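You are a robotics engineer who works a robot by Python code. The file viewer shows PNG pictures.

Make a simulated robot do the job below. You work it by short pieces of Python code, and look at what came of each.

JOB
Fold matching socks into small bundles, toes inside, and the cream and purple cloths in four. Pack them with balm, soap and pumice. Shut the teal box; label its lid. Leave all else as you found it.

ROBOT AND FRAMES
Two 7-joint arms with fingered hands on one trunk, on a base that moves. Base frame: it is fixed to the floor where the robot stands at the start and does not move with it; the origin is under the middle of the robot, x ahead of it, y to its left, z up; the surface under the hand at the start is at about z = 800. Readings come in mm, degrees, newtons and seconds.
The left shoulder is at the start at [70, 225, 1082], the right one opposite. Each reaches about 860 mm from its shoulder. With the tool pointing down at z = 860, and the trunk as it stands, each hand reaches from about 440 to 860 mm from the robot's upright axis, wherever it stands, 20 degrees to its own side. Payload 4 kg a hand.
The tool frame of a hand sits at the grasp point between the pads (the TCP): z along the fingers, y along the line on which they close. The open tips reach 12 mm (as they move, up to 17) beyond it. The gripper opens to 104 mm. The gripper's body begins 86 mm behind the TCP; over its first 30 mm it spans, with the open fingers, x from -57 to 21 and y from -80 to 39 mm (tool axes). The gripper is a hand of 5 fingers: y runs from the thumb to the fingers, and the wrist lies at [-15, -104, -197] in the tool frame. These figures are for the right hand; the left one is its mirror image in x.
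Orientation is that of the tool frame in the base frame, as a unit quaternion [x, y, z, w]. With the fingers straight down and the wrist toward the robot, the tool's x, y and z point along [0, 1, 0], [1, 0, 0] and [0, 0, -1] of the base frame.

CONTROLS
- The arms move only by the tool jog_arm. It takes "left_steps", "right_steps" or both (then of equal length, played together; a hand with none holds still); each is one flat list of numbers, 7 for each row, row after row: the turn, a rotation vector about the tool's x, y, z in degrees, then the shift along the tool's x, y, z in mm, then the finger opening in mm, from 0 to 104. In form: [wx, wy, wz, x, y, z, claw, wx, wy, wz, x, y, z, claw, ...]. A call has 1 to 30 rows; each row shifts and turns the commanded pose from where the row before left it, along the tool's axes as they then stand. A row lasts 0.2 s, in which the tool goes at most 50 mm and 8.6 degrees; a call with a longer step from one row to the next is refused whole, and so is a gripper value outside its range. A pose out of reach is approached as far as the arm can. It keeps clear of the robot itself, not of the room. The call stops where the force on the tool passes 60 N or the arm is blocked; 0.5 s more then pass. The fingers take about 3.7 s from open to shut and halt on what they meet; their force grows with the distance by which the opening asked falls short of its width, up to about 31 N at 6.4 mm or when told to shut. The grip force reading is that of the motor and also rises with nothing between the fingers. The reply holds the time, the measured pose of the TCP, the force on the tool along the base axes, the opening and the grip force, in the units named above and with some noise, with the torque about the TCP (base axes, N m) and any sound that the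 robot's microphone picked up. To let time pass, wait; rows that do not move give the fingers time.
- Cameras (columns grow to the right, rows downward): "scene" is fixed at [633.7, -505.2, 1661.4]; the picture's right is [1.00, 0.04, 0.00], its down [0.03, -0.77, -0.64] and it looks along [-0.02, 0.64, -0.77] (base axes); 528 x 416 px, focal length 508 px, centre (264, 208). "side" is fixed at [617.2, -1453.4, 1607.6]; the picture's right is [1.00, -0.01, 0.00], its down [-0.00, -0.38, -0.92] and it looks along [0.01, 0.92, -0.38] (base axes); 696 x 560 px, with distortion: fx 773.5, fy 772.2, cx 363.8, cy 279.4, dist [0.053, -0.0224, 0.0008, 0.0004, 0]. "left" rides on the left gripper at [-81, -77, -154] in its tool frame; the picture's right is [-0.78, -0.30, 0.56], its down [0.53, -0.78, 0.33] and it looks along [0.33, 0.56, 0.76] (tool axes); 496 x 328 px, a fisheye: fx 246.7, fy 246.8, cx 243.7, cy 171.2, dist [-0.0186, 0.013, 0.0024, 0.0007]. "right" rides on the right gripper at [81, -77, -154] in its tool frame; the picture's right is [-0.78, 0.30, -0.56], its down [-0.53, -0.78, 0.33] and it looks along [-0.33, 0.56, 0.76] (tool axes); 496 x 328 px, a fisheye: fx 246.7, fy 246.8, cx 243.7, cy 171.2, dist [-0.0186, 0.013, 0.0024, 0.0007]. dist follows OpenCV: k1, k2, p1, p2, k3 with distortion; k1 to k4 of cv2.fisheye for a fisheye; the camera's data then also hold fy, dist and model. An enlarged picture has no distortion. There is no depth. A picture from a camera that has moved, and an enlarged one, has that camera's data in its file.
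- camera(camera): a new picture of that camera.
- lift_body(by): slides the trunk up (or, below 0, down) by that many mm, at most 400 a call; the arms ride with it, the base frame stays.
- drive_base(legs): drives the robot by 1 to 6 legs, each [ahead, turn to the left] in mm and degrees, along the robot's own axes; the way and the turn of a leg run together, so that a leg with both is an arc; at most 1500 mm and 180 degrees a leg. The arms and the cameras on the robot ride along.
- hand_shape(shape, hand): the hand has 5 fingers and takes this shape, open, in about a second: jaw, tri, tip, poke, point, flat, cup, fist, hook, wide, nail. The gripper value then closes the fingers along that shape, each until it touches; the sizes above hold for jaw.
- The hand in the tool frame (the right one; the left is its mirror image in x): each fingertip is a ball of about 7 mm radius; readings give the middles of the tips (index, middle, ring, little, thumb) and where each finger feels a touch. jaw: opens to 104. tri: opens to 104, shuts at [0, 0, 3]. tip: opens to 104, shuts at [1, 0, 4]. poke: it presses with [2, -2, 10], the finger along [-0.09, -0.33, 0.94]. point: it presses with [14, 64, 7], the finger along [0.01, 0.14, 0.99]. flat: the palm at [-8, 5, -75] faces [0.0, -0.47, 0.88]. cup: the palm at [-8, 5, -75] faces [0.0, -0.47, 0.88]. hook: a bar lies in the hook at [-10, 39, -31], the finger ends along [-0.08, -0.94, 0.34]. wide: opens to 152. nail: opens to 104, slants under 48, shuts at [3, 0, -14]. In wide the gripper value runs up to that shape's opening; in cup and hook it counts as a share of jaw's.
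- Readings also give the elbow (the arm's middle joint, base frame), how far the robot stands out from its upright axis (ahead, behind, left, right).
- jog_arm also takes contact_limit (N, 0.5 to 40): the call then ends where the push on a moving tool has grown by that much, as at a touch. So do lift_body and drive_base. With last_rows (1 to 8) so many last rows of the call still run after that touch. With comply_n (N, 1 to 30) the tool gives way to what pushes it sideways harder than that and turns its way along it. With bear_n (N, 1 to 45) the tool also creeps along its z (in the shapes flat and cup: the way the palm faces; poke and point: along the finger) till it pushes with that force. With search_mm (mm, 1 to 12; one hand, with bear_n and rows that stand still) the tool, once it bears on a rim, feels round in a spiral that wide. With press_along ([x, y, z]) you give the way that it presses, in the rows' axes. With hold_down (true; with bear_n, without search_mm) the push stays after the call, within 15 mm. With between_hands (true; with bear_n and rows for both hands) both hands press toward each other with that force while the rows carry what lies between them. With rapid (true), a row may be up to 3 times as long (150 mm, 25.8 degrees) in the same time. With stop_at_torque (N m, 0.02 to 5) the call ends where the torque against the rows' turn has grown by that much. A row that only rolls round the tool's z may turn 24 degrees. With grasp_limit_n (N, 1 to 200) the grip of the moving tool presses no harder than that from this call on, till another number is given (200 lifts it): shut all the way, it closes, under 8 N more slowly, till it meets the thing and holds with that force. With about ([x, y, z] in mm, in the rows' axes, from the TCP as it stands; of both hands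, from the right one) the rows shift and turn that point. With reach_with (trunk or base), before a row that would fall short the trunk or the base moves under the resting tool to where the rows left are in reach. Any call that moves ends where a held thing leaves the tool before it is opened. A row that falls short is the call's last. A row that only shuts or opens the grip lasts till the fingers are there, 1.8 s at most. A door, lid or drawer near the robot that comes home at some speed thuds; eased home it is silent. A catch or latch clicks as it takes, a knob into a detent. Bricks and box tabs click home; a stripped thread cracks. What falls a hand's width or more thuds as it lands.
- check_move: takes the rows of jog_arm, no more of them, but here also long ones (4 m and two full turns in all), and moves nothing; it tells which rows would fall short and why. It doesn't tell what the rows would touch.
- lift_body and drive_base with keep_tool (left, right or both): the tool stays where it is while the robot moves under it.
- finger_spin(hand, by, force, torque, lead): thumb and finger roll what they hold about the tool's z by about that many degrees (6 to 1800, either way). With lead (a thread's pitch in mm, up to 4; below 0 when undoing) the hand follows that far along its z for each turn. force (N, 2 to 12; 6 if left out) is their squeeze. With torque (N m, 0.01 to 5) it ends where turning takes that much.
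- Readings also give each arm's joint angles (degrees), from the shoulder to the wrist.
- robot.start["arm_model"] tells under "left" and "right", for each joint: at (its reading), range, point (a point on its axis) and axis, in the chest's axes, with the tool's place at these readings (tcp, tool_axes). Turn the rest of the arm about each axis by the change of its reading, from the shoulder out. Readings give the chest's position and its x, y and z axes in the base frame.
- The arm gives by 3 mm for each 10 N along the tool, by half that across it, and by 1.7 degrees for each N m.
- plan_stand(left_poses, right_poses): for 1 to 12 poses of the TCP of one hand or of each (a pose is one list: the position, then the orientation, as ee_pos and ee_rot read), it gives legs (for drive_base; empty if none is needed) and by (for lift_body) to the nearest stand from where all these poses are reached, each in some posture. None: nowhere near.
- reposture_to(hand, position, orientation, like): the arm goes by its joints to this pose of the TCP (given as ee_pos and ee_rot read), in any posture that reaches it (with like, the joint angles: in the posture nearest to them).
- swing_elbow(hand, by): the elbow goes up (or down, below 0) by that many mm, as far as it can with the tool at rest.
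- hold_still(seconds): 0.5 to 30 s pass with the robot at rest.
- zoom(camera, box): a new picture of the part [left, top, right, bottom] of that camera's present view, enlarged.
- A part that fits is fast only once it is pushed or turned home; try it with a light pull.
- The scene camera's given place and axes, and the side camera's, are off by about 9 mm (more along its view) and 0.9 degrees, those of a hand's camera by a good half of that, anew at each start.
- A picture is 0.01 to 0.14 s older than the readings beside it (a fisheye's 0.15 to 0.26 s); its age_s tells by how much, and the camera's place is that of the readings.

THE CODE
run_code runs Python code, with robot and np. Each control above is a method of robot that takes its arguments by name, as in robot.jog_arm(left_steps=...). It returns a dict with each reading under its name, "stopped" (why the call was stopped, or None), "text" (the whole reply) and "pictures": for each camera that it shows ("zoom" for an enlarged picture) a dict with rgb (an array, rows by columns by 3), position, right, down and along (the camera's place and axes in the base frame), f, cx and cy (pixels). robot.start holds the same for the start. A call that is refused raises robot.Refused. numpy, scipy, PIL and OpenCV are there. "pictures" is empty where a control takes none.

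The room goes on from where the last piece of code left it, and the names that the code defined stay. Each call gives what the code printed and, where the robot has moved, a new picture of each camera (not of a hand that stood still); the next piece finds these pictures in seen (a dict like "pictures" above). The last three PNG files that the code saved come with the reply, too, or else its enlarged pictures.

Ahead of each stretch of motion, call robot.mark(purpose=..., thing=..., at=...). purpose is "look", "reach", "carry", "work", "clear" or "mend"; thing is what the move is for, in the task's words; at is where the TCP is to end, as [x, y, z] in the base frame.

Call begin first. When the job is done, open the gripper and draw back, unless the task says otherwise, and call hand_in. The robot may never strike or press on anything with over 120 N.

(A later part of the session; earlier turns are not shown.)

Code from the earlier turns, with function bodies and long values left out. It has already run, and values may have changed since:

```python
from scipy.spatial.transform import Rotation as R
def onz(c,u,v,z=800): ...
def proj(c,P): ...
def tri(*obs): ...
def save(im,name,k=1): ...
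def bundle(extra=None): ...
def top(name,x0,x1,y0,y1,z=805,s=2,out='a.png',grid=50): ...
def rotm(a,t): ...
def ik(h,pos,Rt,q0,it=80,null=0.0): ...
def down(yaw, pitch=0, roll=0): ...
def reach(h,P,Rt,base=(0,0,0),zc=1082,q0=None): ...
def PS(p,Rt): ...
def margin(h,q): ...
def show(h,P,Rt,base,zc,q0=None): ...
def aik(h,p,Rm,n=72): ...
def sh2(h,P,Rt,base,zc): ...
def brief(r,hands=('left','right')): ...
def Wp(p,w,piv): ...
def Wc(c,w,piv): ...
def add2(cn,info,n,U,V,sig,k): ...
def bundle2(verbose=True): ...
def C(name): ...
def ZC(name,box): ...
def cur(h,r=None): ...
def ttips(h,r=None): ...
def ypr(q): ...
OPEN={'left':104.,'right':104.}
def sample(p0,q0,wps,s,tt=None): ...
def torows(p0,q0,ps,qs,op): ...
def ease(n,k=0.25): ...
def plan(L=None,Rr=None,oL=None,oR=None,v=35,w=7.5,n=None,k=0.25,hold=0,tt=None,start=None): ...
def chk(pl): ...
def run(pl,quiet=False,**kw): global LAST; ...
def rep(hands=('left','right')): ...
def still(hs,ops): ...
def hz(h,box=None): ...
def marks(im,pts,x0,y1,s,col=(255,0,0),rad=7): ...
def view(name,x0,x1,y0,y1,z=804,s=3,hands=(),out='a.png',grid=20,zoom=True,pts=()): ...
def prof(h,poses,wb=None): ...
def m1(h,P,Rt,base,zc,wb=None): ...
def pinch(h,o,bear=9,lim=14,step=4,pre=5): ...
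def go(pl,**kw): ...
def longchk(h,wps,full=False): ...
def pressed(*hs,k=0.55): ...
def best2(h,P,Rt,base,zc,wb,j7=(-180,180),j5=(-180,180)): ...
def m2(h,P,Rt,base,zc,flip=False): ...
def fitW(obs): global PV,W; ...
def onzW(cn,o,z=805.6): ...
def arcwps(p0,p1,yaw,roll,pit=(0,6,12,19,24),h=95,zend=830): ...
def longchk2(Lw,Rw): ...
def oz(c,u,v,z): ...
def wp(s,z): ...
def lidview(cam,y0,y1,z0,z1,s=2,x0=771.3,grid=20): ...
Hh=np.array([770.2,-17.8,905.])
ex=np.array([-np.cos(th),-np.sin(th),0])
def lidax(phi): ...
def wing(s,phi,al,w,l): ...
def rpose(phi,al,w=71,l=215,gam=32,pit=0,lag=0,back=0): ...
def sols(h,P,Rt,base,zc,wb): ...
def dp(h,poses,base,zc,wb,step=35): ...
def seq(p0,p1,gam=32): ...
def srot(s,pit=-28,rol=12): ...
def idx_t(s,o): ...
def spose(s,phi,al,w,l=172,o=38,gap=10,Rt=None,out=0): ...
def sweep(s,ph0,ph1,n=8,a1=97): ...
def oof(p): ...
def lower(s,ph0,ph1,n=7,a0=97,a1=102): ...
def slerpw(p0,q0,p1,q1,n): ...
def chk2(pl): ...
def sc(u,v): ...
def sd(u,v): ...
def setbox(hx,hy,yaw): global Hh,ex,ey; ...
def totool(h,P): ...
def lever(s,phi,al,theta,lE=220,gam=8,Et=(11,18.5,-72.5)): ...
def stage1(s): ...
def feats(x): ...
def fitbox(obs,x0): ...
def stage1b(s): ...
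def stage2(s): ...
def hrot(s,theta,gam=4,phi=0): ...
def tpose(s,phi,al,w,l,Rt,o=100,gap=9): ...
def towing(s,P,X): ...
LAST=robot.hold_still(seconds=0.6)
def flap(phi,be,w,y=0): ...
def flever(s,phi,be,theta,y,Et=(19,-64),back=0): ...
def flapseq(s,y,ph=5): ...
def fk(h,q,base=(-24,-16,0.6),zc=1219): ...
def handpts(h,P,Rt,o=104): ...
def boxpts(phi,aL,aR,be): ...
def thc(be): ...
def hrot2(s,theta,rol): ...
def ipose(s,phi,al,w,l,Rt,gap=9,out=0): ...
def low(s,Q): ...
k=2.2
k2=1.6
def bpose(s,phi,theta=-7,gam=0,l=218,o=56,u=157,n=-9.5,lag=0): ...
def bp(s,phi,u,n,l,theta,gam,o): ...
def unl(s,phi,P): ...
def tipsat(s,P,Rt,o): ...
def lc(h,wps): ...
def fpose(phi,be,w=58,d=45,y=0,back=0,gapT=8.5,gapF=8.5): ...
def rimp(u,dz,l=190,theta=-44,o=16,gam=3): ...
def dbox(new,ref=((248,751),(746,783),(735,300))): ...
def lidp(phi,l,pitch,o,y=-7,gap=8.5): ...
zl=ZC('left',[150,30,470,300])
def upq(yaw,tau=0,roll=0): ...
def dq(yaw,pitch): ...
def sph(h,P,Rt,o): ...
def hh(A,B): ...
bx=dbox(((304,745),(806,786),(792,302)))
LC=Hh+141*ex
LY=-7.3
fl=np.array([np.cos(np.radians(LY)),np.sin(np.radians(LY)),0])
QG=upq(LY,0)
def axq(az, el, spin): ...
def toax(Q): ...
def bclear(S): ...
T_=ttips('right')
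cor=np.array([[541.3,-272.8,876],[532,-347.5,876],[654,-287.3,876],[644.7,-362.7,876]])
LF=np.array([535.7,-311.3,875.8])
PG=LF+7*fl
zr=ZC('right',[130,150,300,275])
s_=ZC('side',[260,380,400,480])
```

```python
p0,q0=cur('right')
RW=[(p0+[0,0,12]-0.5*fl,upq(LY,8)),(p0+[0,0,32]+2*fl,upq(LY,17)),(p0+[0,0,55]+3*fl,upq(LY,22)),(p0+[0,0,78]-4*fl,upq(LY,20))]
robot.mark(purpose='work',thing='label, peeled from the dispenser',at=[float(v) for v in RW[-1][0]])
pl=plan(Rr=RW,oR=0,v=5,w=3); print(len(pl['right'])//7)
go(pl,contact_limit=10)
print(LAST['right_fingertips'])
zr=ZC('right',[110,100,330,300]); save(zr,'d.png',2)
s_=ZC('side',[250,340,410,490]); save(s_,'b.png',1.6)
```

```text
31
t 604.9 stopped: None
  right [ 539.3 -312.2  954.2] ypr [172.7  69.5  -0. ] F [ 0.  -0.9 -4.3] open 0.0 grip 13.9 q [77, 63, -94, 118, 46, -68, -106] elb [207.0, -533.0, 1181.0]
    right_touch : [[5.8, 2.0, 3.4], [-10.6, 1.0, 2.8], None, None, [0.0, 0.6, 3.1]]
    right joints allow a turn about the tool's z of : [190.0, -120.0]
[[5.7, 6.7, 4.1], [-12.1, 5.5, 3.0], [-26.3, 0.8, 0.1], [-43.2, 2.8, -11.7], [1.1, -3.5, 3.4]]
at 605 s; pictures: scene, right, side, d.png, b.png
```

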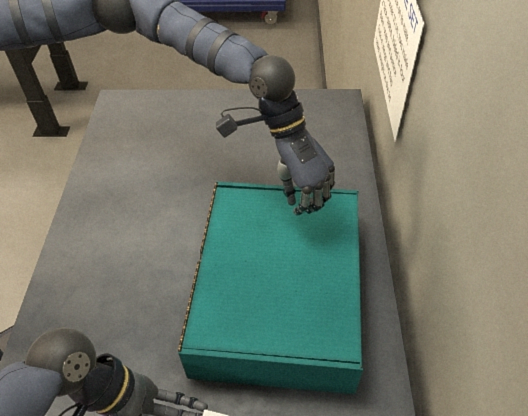

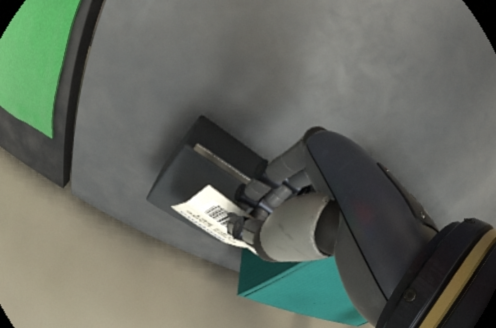

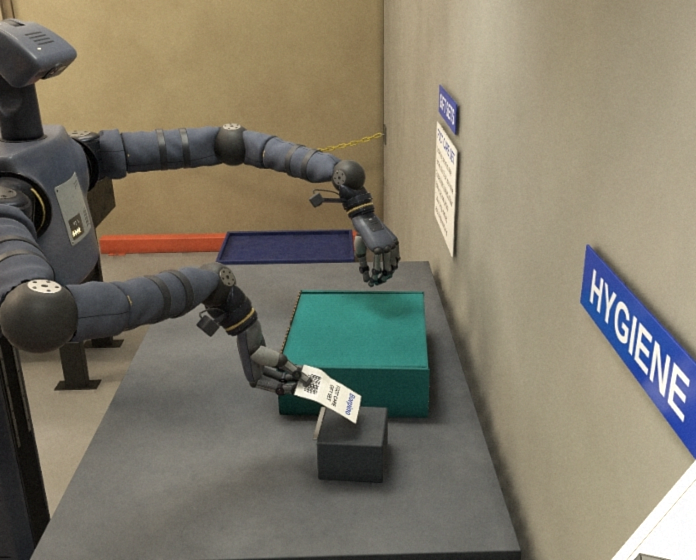

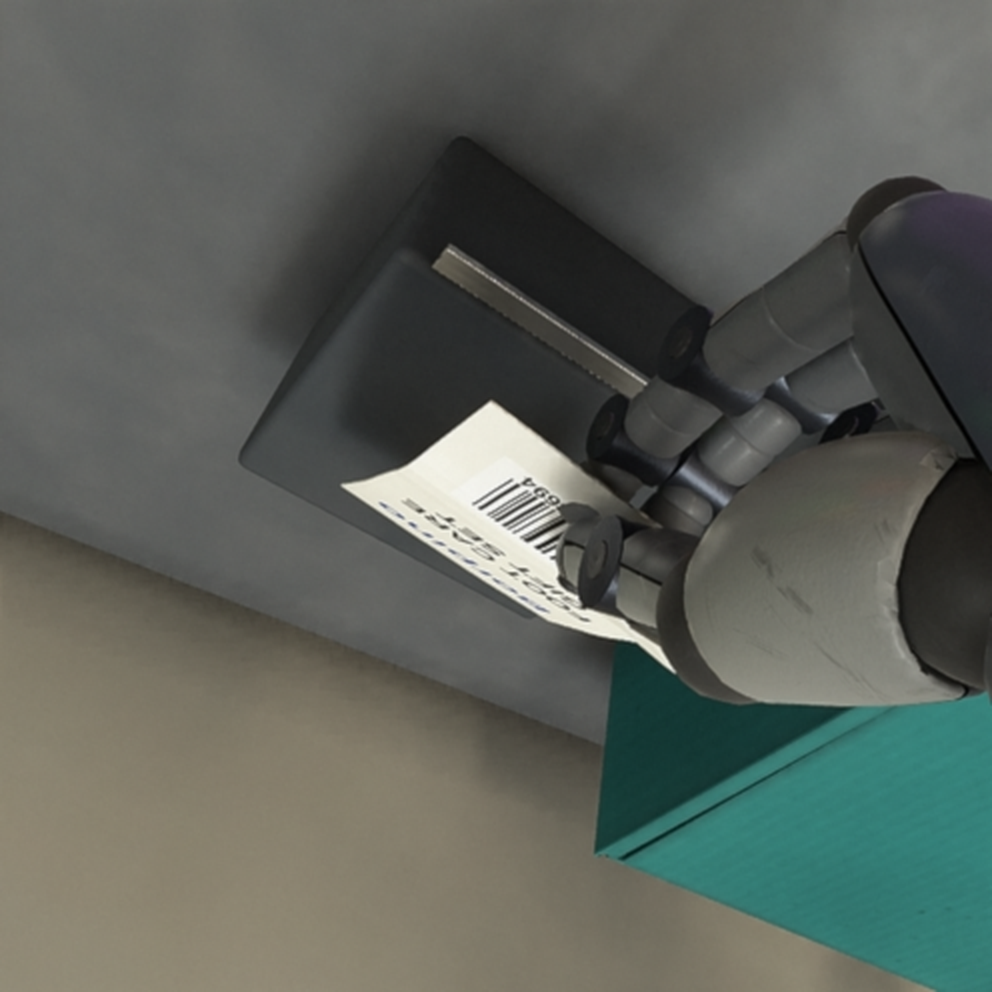

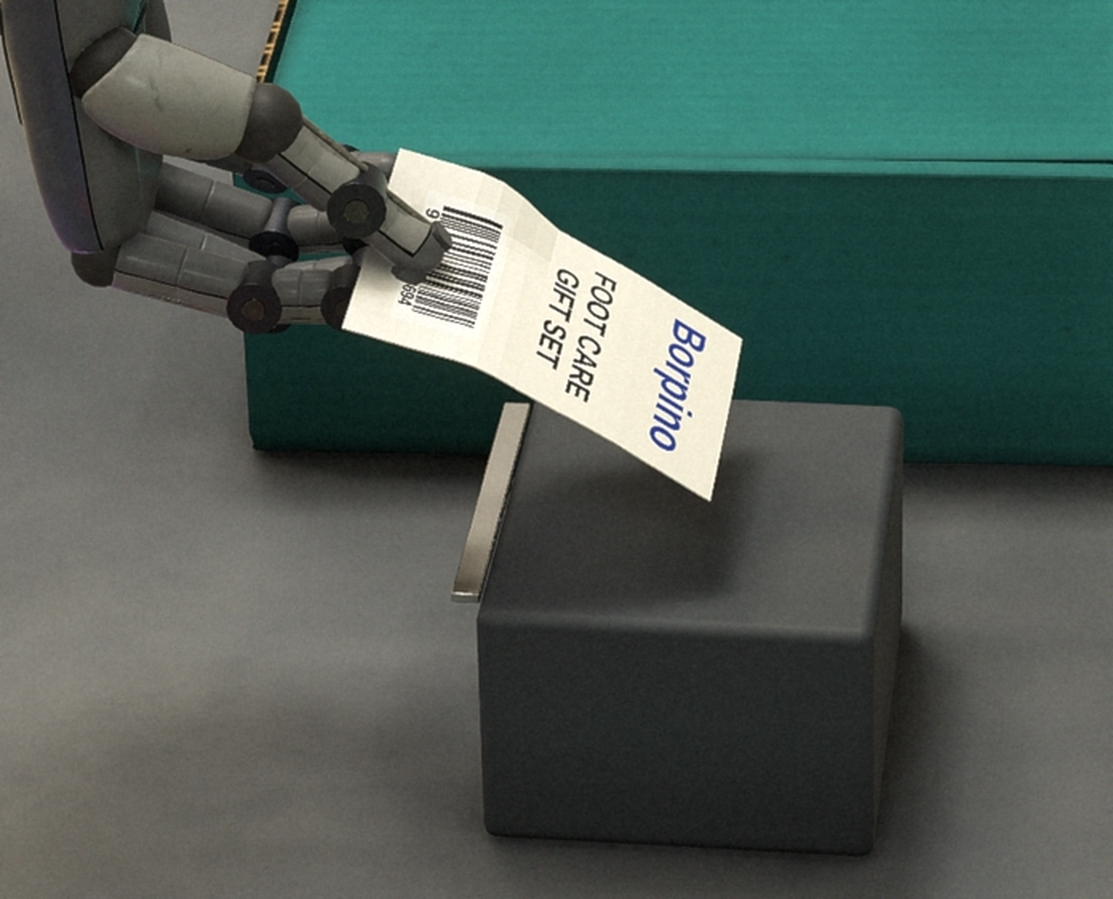

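```python
pc,qc=cur('right'); Lc={}
for nm,(u1,v1),(u2,v2) in (('nearR',(342,328),(492,402)),('farR',(710,500),(341,486)),('farL',(742,339),(585,634))):
    p_,e_=tri((s_,u1/k2,v1/k2),(zr,u2/2,v2/2)); Lc[nm]=p_; print(nm,p_.round(1),e_,qc.inv().apply(p_-pc).round(1))
d_=Lc['farR']-Lc['nearR']; print('yaw side',np.degrees(np.arctan2(d_[1],d_[0])),np.linalg.norm(d_))
Q1=upq(bx[2],20); P1=LC+38*ex; P1[2]=973
RW=[(pc+[3,25,28],upq(-7,20)),(np.array([575,-130,992.]),upq(-5.5,20)),(P1,Q1)]
print(hh(sph('right',P1,Q1,0),sph('left',*cur('left'),6)))
robot.mark(purpose='carry',thing='label',at=[float(v) for v in P1])
pl=plan(Rr=RW,oR=0,v=28,w=4); print(len(pl['right'])//7)
go(pl)
a=ZC('scene',[190,190,360,340]); save(a,'a.png',2.2)
s_=ZC('side',[260,250,420,390]); save(s_,'b.png',1.6)
cL=C('left'); cR=C('right'); save(np.hstack([cL['rgb'],cR['rgb']]),'c.png',1.6)
```

```text
nearR [ 524.7 -349.3  951.8] [1.2, 1.2] [38.6  5.6 -8.3]
farR [ 624.2 -359.   901.4] [1.1, 1.1] [ 35.7  17.8 102.9]
farL [ 635.9 -271.7  902.8] [1.7, 1.7] [-52.4  16.4 102.9]
yaw side -5.584058145523137 111.99319875633056
39.43181292389667
16
t 608.5 stopped: None
  right [599.1   7.3 972. ] ypr [175.8  70.2   0.3] F [-1.9 -1.9 -2.3] open 0.0 grip 13.9 q [80, 8, -91, 86, 47, -84, -94] elb [366.0, -274.0, 1159.0]
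    right_touch : [[5.6, 2.2, 3.0], [-10.4, 0.6, 2.9], None, None, [-0.1, 0.2, 3.6]]
    right joints allow a turn about the tool's z of : [140.0, -120.0]
at 609 s; pictures: scene, right, side, a.png, b.png, c.png
```

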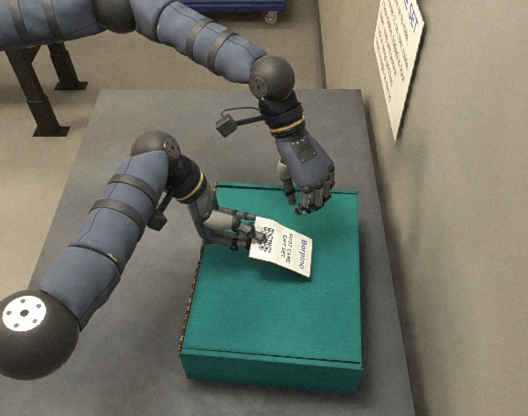

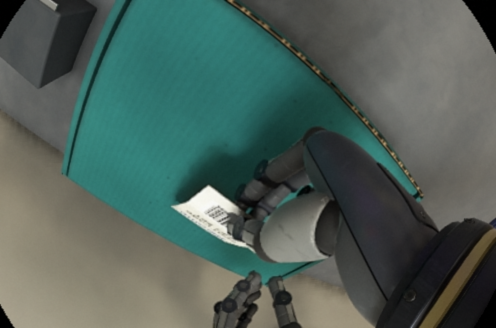

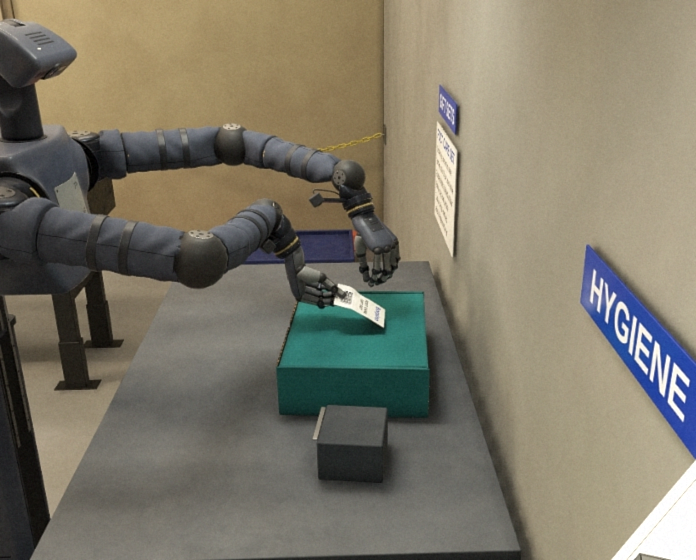

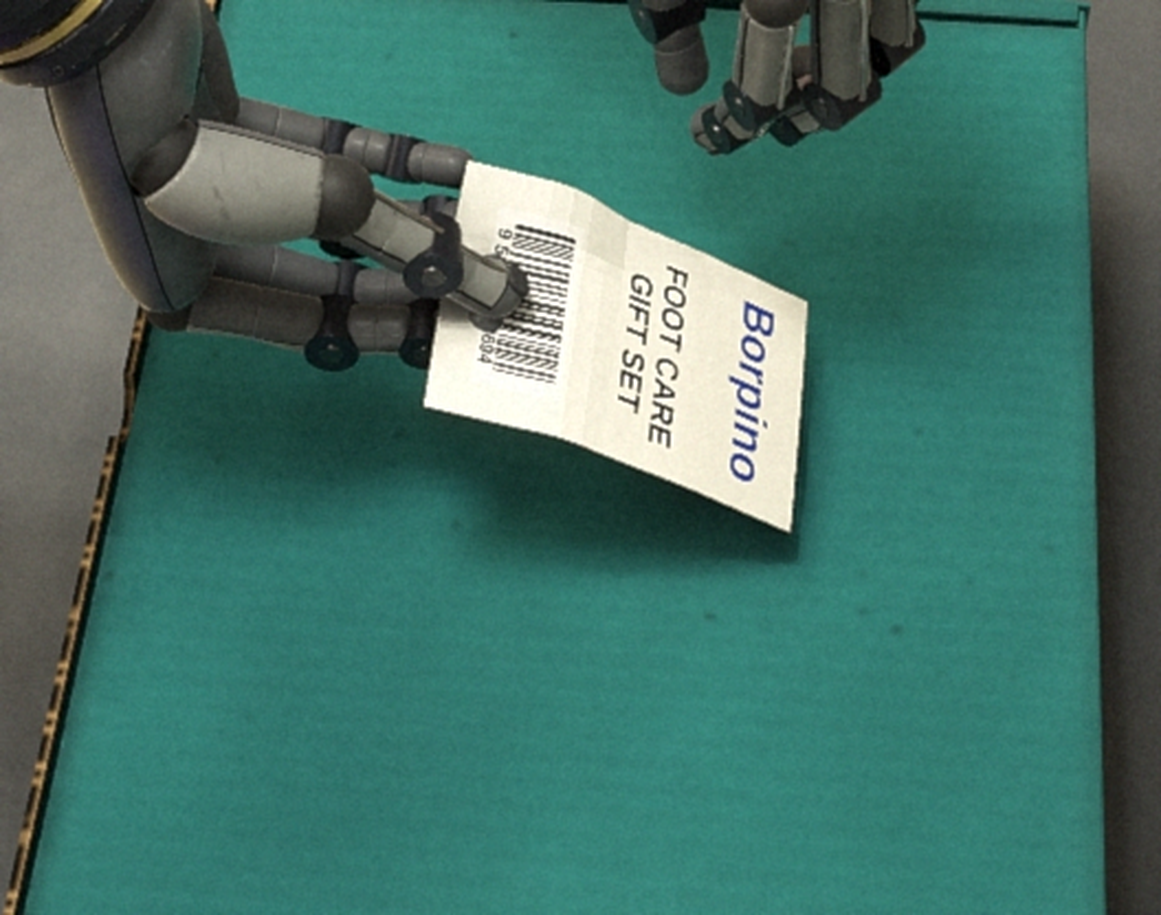

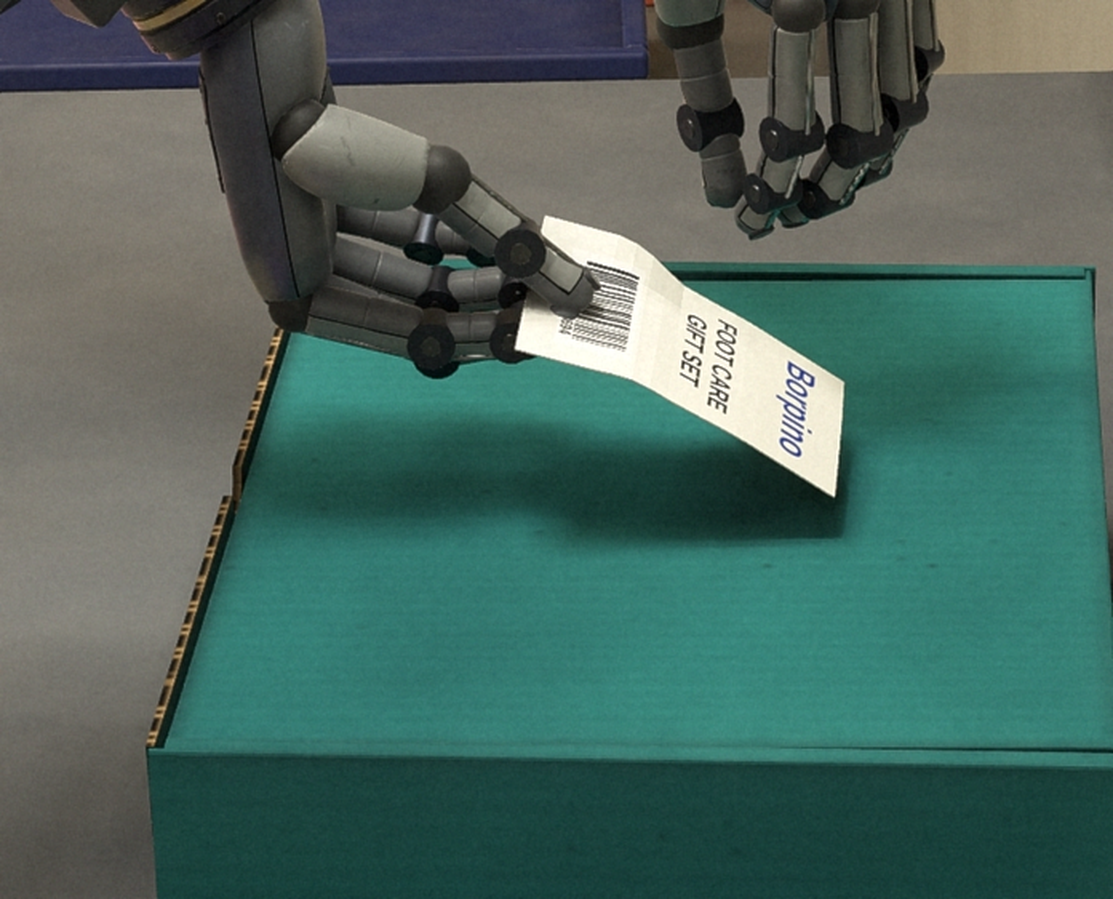

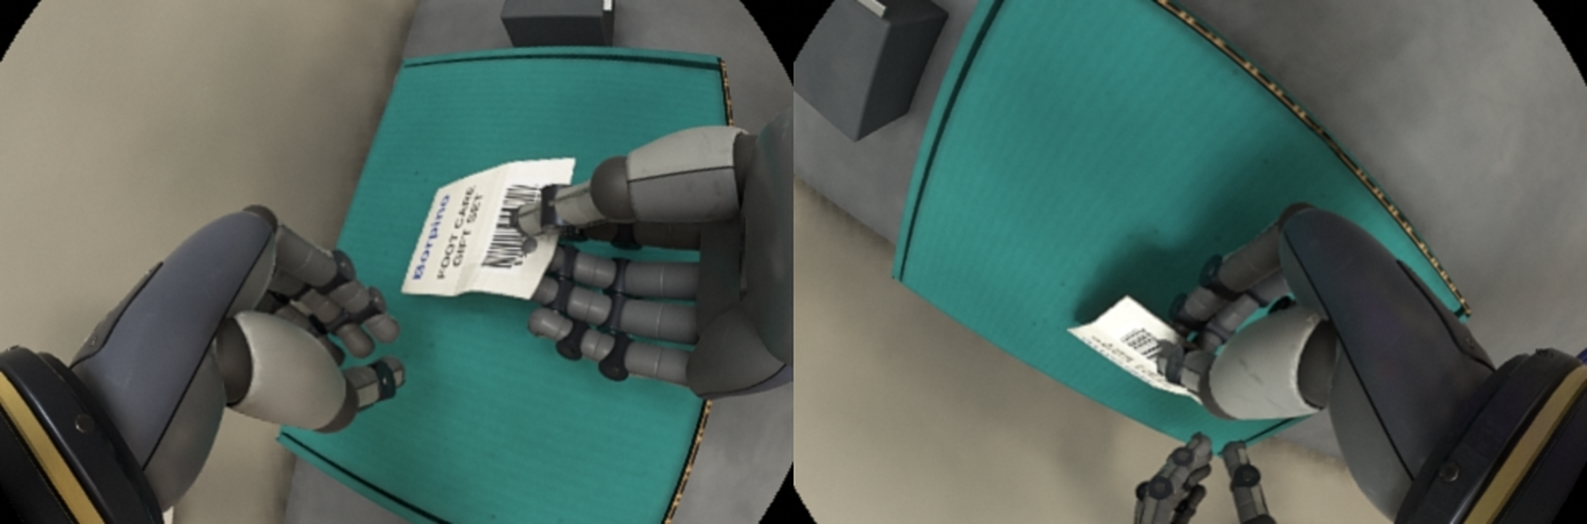

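```python
Lc={}
for nm,o1,o2,o3 in (('nearR',(424,406),(515,349),(575,158)),('nearL',(467,161),(545,216),(530,298)),('farR',(791,533),(834,496),(438,190)),('farL',(807,302),(844,382),(401,292))):
    p_,e_=tri((a,o1[0]/k,o1[1]/k),(s_,o2[0]/k2,o2[1]/k2),(cL,o3[0]/1.6,o3[1]/1.6)); p2,e2=tri((a,o1[0]/k,o1[1]/k),(s_,o2[0]/k2,o2[1]/k2)); Lc[nm]=p2; print(nm,p_.round(1),e_,p2.round(1),e2,unl(1,90,p2).tolist())
ang=lambda d: round(float(np.degrees(np.arctan2(d[1],d[0]))),1)
print('sides',ang(Lc['farR']-Lc['nearR']),ang(Lc['farL']-Lc['nearL']),'ends',ang(Lc['farL']-Lc['farR'])-90,ang(Lc['nearL']-Lc['nearR'])-90)
a2=ZC('scene',[130,130,430,416]); save(a2,'a.png',2.2)
Bc=[onz(a2,u/k,v/k,905) for u,v in ((256,711),(846,764),(831,197),(376,168))]; print(np.round(Bc,1)); print('box',ang(Bc[1]-Bc[0]),ang(Bc[2]-Bc[3]),ang(Bc[3]-Bc[0])-90,ang(Bc[2]-Bc[1])-90,np.mean(Bc,0).round(1))
```

```text
nearR [585.1 -30.3 971.3] [1.0, 0.9, 0.6] [585.  -27.6 969.1] [0.1, 0.1] [[-35.0, -64.0, 189.0]]
nearL [594.2  42.  986.2] [1.2, 1.0, 0.6] [593.9  45.7 983.6] [0.2, 0.2] [[39.0, -79.0, 186.0]]
farR [685.2 -35.9 921.2] [1.1, 0.8, 0.6] [685.5 -33.4 919.2] [0.4, 0.4] [[-33.0, -14.0, 89.0]]
farL [691.6  38.8 927. ] [1.7, 1.2, 0.9] [692.   43.5 923.6] [0.2, 0.2] [[44.0, -19.0, 88.0]]
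sides -3.3 -1.3 ends -4.799999999999997 -6.900000000000006
[[ 479.  -167.1  905. ]
 [ 764.4 -185.8  905. ]
 [ 788.1  177.9  905. ]
 [ 503.4  196.3  905. ]]
box -3.7 -3.7 -3.799999999999997 -3.700000000000003 [633.7   5.3 905. ]
at 609 s; pictures: a.png
```

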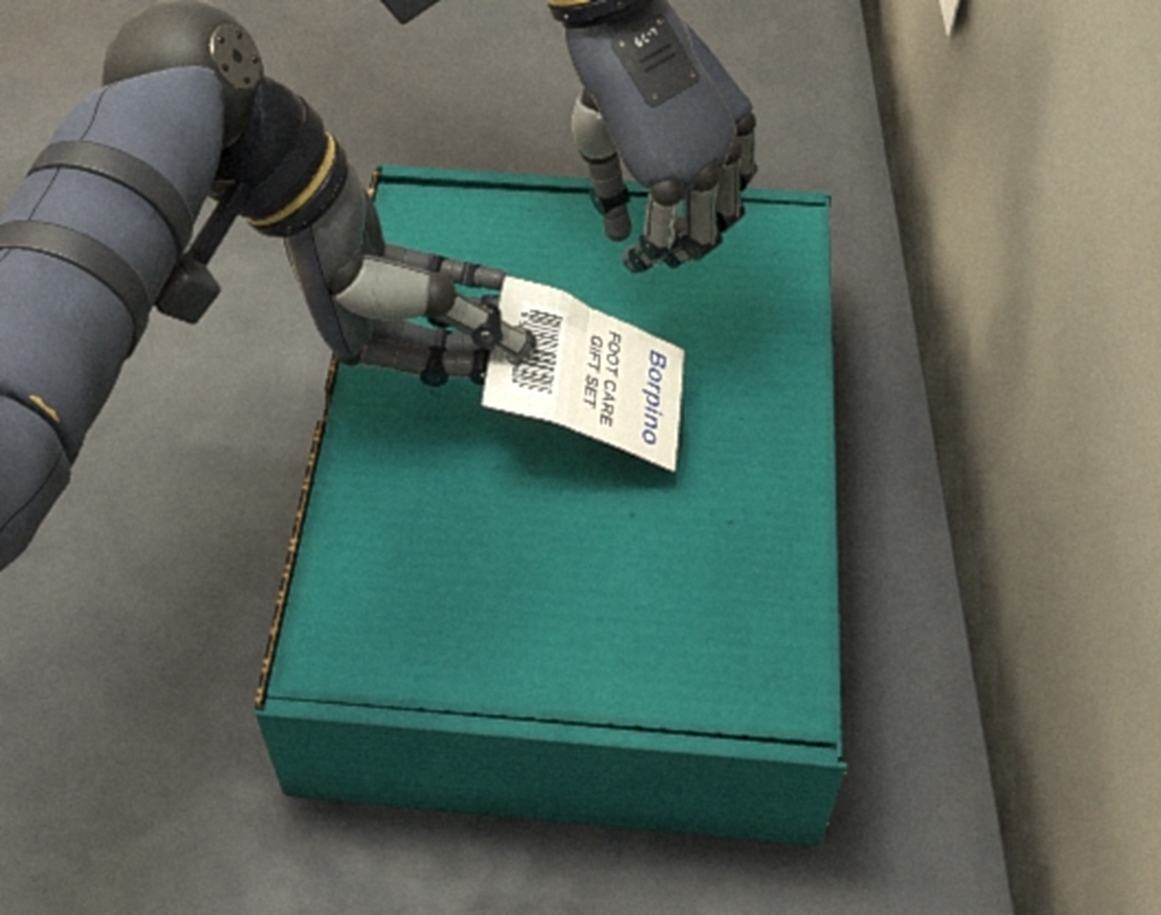

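```python
setbox(774.6,-4.5,-3.7); LC=Hh+141*ex
pc,qc=cur('right'); ff=-ex
def labq(tau): return R.from_rotvec(-ff*np.radians(4))*upq(-3.3,tau)
RW=[(np.array([601,7.5,955.]),labq(20)),(np.array([597,7.2,945.]),labq(23)),(np.array([594,7.0,937.]),labq(27))]
A=sph('right',*RW[-1],0); print((A[0][:,2]-A[1]).min())
robot.mark(purpose='carry',thing='label',at=[float(v) for v in RW[-1][0]])
pl=plan(Rr=RW,oR=0,v=5,w=2); print(len(pl['right'])//7)
go(pl)
a=ZC('scene',[190,190,360,340]); save(a,'a.png',2.2)
s_=ZC('side',[290,280,400,370]); save(s_,'b.png',1.6)
cL=C('left'); cR=C('right'); save(np.hstack([cL['rgb'],cR['rgb']]),'c.png',1.6)
```

```text
908.052281663942
11
t 611.0 stopped: None
  right [594.2   6.6 936.6] ypr [-174.8   63.     9.4] F [-0.8 -1.6 -1.9] open 0.0 grip 13.8 q [78, 6, -93, 80, 53, -83, -100] elb [365.0, -260.0, 1152.0]
    right_touch : [[5.2, 1.8, 3.4], [-11.0, 0.9, 3.2], None, None, [-0.1, 1.7, 2.2]]
    right joints allow a turn about the tool's z of : [140.0, -120.0]
at 611 s; pictures: scene, right, side, a.png, b.png, c.png
```

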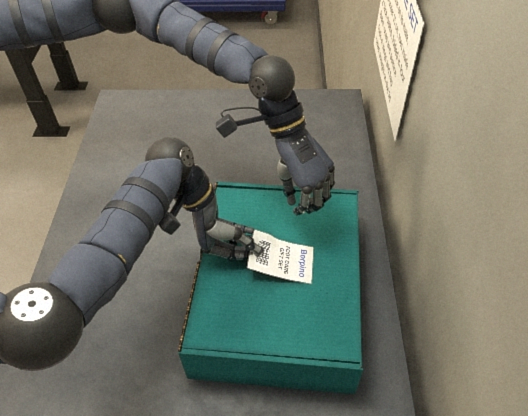

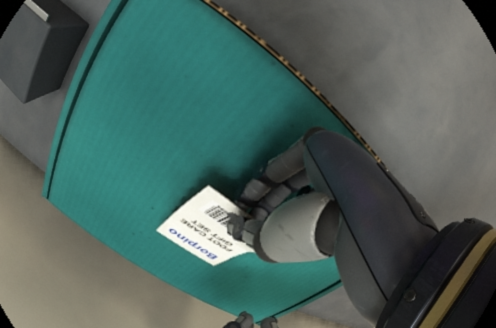

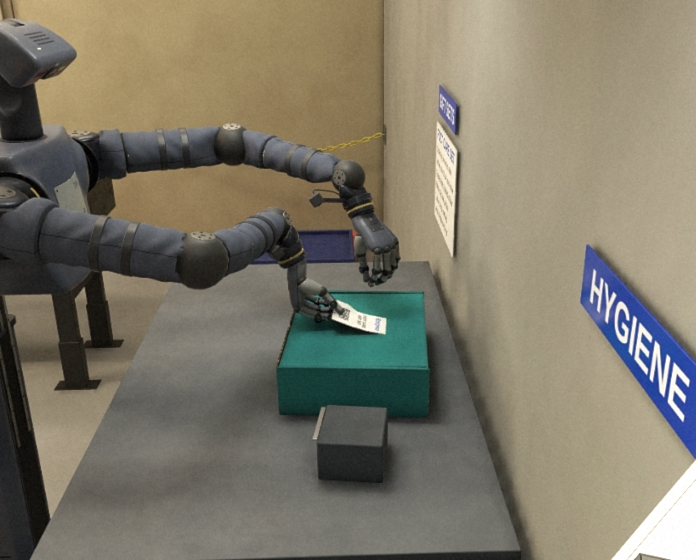

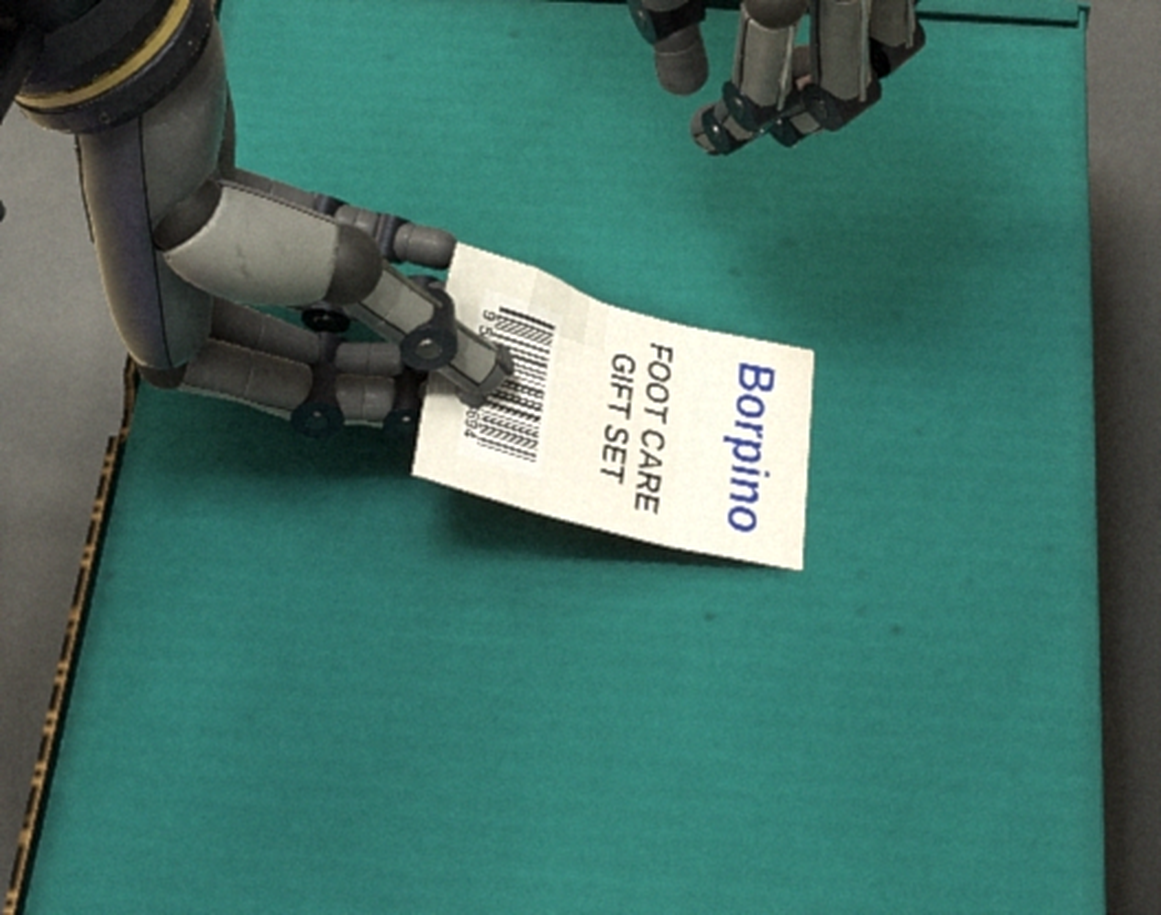

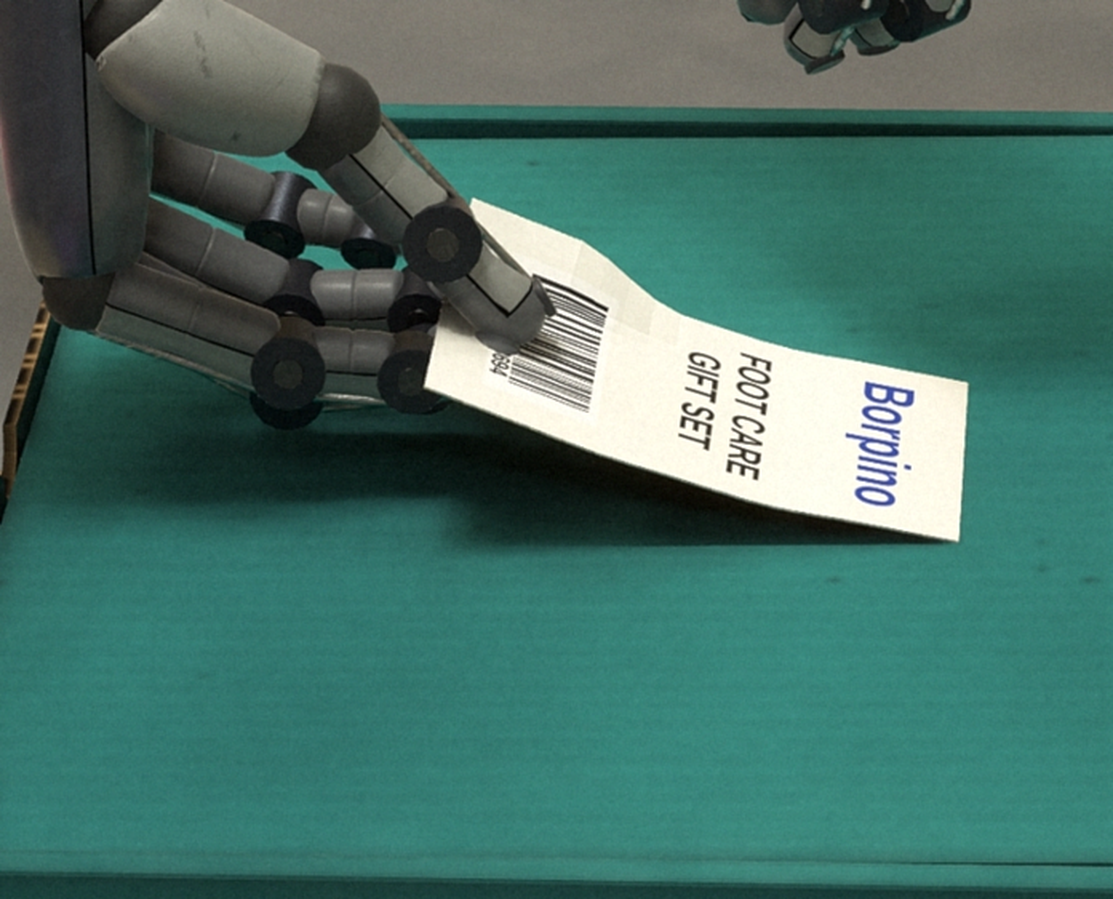

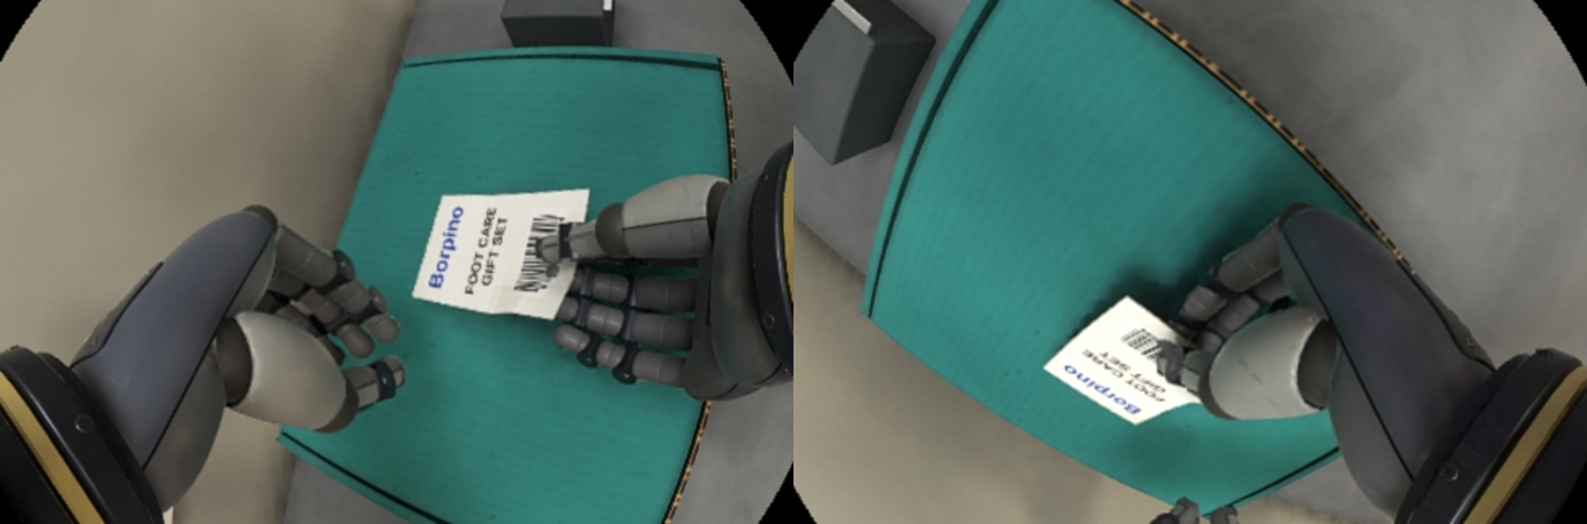

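```python
fr_=onz(a,802/k,570/k,904); fl_=onz(a,813/k,351/k,904); print(fr_.round(1),fl_.round(1),ang(fl_-fr_)-90,unl(1,90,[fr_,fl_]).tolist())
fr2=onz(cL,443/1.6,196/1.6,904); fl2=onz(cL,412/1.6,295/1.6,904); print(fr2.round(1),fl2.round(1),ang(fl2-fr2)-90, 'box by left cam',ang(onz(cL,280/1.6,432/1.6,905)-onz(cL,401/1.6,60/1.6,905))-90)
print(LAST['left_fingertips'],LAST['left_opening'])
FE=(fr_+fl_)/2
for yaw,pit in ((-50,5),(-42,5),(-35,5),(-42,8),(-42,2)):
    Q_=dq(yaw,pit); tp=np.array(LAST['left_fingertips']); P_=FE+17*ex+[0,0,7.5]-Q_.apply(tp[:2].mean(0))
    print(yaw,pit,round(hh(sph('right',*cur('right'),0),sph('left',P_,Q_,10))),round(hh(sph('right',*cur('right'),20),sph('left',P_+[0,0,20],Q_,10))),unl(1,90,P_+Q_.apply(tp)).tolist())
```

```text
[689.8 -35.9 904. ] [695.  40. 904.] -3.9000000000000057 [[-37.0, 1.0, 83.0], [39.0, 1.0, 82.0]]
[689.8 -40.1 904. ] [696.6  35.1 904. ] -5.200000000000003 box by left cam -3.5
[[-5.6, 9.9, 4.0], [11.1, 10.0, 3.9], [27.5, 11.6, -0.1], [42.7, 12.7, -11.3], [0.3, -10.8, 2.8]] 6.8
-50 5 17 22 [[-5.0, -6.0, 106.0], [7.0, -7.0, 93.0], [17.0, -10.0, 80.0], [26.0, -21.0, 68.0], [14.0, -9.0, 115.0]]
-42 5 25 30 [[-5.0, -6.0, 105.0], [8.0, -7.0, 94.0], [19.0, -10.0, 83.0], [30.0, -21.0, 72.0], [12.0, -9.0, 117.0]]
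-35 5 32 29 [[-6.0, -6.0, 104.0], [8.0, -7.0, 95.0], [21.0, -10.0, 85.0], [33.0, -21.0, 75.0], [10.0, -9.0, 118.0]]
-42 8 34 33 [[-5.0, -6.0, 105.0], [8.0, -7.0, 94.0], [19.0, -10.0, 82.0], [30.0, -21.0, 71.0], [12.0, -11.0, 117.0]]
-42 2 16 20 [[-5.0, -6.0, 105.0], [8.0, -7.0, 94.0], [20.0, -10.0, 83.0], [31.0, -22.0, 72.0], [12.0, -8.0, 117.0]]
at 611 s; pictures: none, as the robot has not moved
```

```python
Q_=dq(-40,8); tp=np.array(LAST['left_fingertips']); PT=FE+14*ex+[0,0,7.5]-Q_.apply(tp[:2].mean(0))
robot.mark(purpose='work',thing='label, far end pressed on',at=[float(v) for v in PT])
go(plan(L=[(PT+[0,12,28],Q_),(PT+[0,0,5],Q_)],v=14,w=3))
pa=[float(v) for v in cur('left')[1].inv().apply([0,0,-1])]
run(still(['left'],[OPEN['left']]*4),bear_n=5,press_along=pa,hold_down=True); rep(['right'])
print(unl(1,90,ttips('left')).tolist())
a=ZC('scene',[190,190,360,340]); save(a,'a.png',2.2)
s_=ZC('side',[290,280,400,370]); save(s_,'b.png',1.6)
```

```text
t 613.3 stopped: None
  left [669.9   6.9 921.6] ypr [-40.2   7.9   0.1] F [0.2 0.6 2. ] open 6.8 grip 0.0 q [88, 8, -106, 48, 100, -48, -2] elb [368.0, 230.0, 1200.0]
    right_touch : [[6.5, 1.2, 3.1], [-10.9, 0.1, 3.1], None, None, [-0.1, 1.8, 3.4]]
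    left joints allow a turn about the tool's z of : [20.0, -40.0]
t 614.4 stopped: None
  left [670.2   6.5 918.4] ypr [-40.2   7.9   0.2] F [0.8 1.3 2.4] open 6.8 grip 0.1 q [87, 8, -106, 47, 100, -47, -2] elb [368.0, 229.0, 1198.0]
    left_mean force : [0.69, 0.88, 1.73]
    left_still pressing with : 5
    left_touch : [[-10.1, 11.0, 12.4], None, None, None, None]
    right_mean force : [-0.79, -1.71, -2.28]
    right_touch : [[7.3, 1.4, 3.5], [-10.5, 0.3, 2.2], None, None, [1.4, 1.2, 2.8]]
    left joints allow a turn about the tool's z of : [20.0, -40.0]
t 614.4 stopped: None
  right [594.1   6.8 936.7] ypr [-175.    63.     9.1] F [-0.6 -1.7 -2.4] open 0.0 grip 14.1 q [78, 6, -93, 80, 53, -84, -100] elb [365.0, -261.0, 1152.0]
    left_mean force : [0.69, 0.88, 1.73]
    left_still pressing with : 5
    left_touch : [[-10.1, 11.0, 12.4], None, None, None, None]
    right_mean force : [-0.79, -1.71, -2.28]
    right_touch : [[7.3, 1.4, 3.5], [-10.5, 0.3, 2.2], None, None, [1.4, 1.2, 2.8]]
    left joints allow a turn about the tool's z of : [20.0, -40.0]
[[-6.0, -8.0, 101.0], [8.0, -8.0, 91.0], [19.0, -12.0, 79.0], [30.0, -23.0, 68.0], [11.0, -12.0, 114.0]]
at 614 s; pictures: scene, left, side, a.png, b.png
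```

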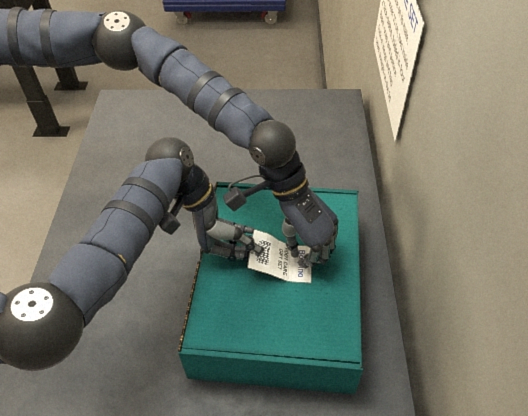

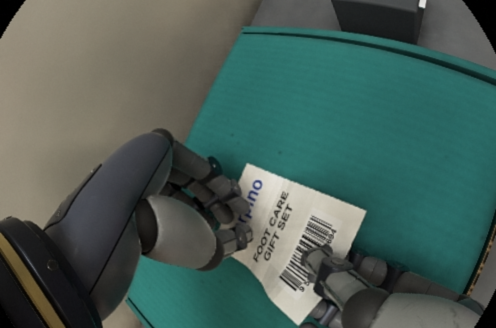

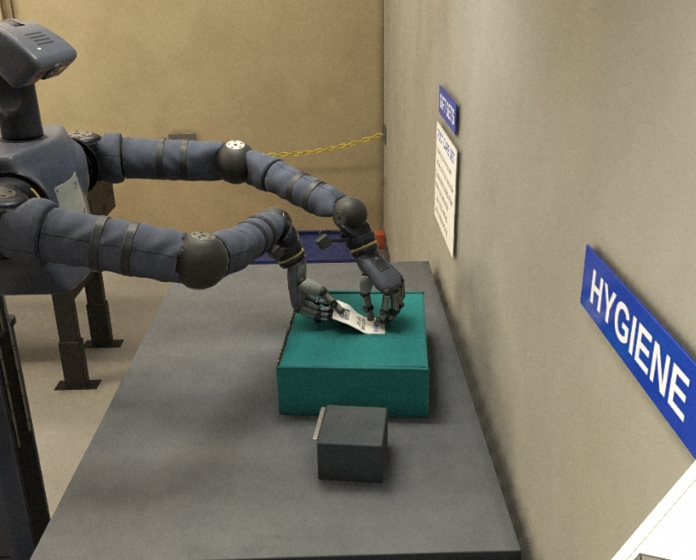

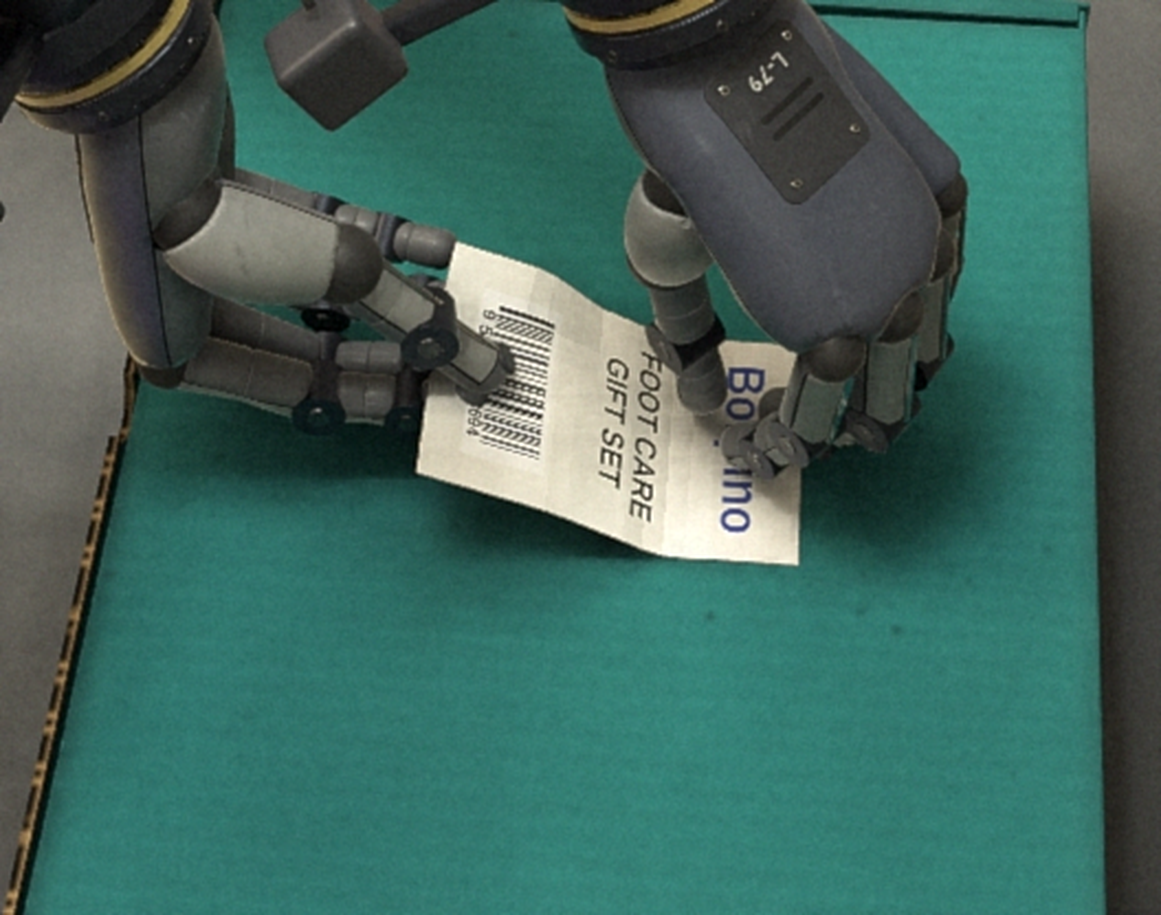

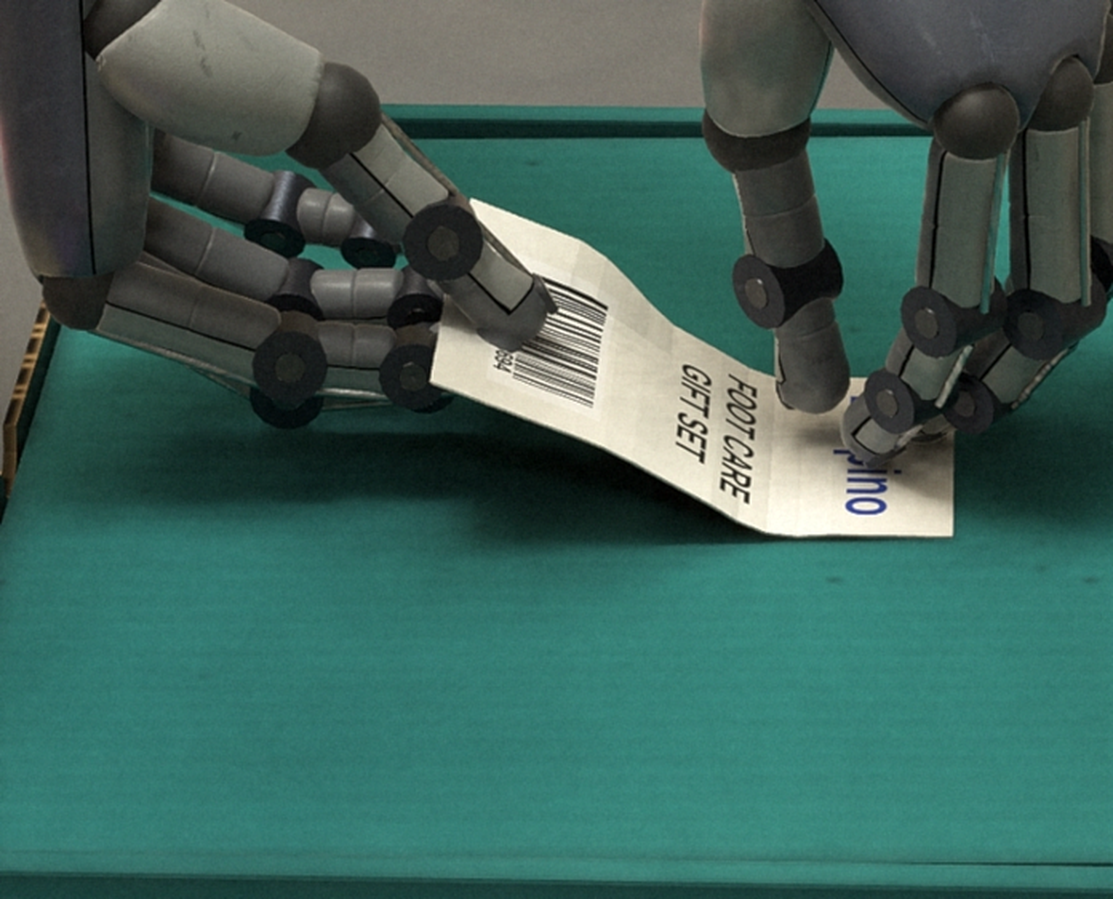

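```python
pc,qc=cur('right')
PE=np.array([430,-215,1010.])
robot.mark(purpose='clear',thing='label',at=[float(v) for v in PE])
run(plan(Rr=[(pc+[0,0,3],qc)],oR=14,n=3,k=0,hold=1))
pc,qc=cur('right')
RW=[(pc+22*ex+[0,0,1],qc),(pc+55*ex+[0,-3,8],qc),(np.array([490,-70,985.]),upq(-3,22)),(PE,upq(-3,12))]
pl=plan(Rr=RW,oR=[14,16,40,80],v=26,w=4,tt=[0.2,0.38,0.65,1.0]); print(len(pl['right'])//7)
go(pl); rep(['left'])
a=ZC('scene',[190,190,360,340]); save(a,'a.png',2.2)
s_=ZC('side',[290,280,400,370]); save(s_,'b.png',1.6)
zl=ZC('left',[200,130,430,328]); save(zl,'d.png',2)
```

```text
t 616.4 stopped: None
  right [593.6   6.6 940. ] ypr [-175.    63.     9.1] F [-1.1 -2.1 -3.7] open 13.3 grip 0.0 q [79, 6, -93, 80, 53, -84, -100] elb [366.0, -261.0, 1154.0]
    left_still pressing with : 5
    left_touch : [[-8.9, 10.5, 11.6], None, None, None, None]
    right_touch : [[6.8, 7.4, 3.8], None, None, None, None]
    right joints allow a turn about the tool's z of : [140.0, -120.0]
22
right hand would fall short: row 21, 22 (row 21: joint 4 at its end (1 is at the shoulder); short by 5.0 mm and 0.0 degrees; the last pose is in reach with the trunk moved by 50.0 mm; with reach_with the robot looks for a place from which the rows are in reach)
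right 
Traceback (most recent call last):
  File "code217", line 8, in <module>
    go(pl); rep(['left'])
    ~~^^^^
  File "code38", line 11, in go
    print(t.split('fingertips at the last')[0]); raise Exception('not in reach')
                                                 ^^^^^^^^^^^^^^^^^^^^^^^^^^^^^^^
Exception: not in reach
at 616 s; pictures: scene, right, side
```

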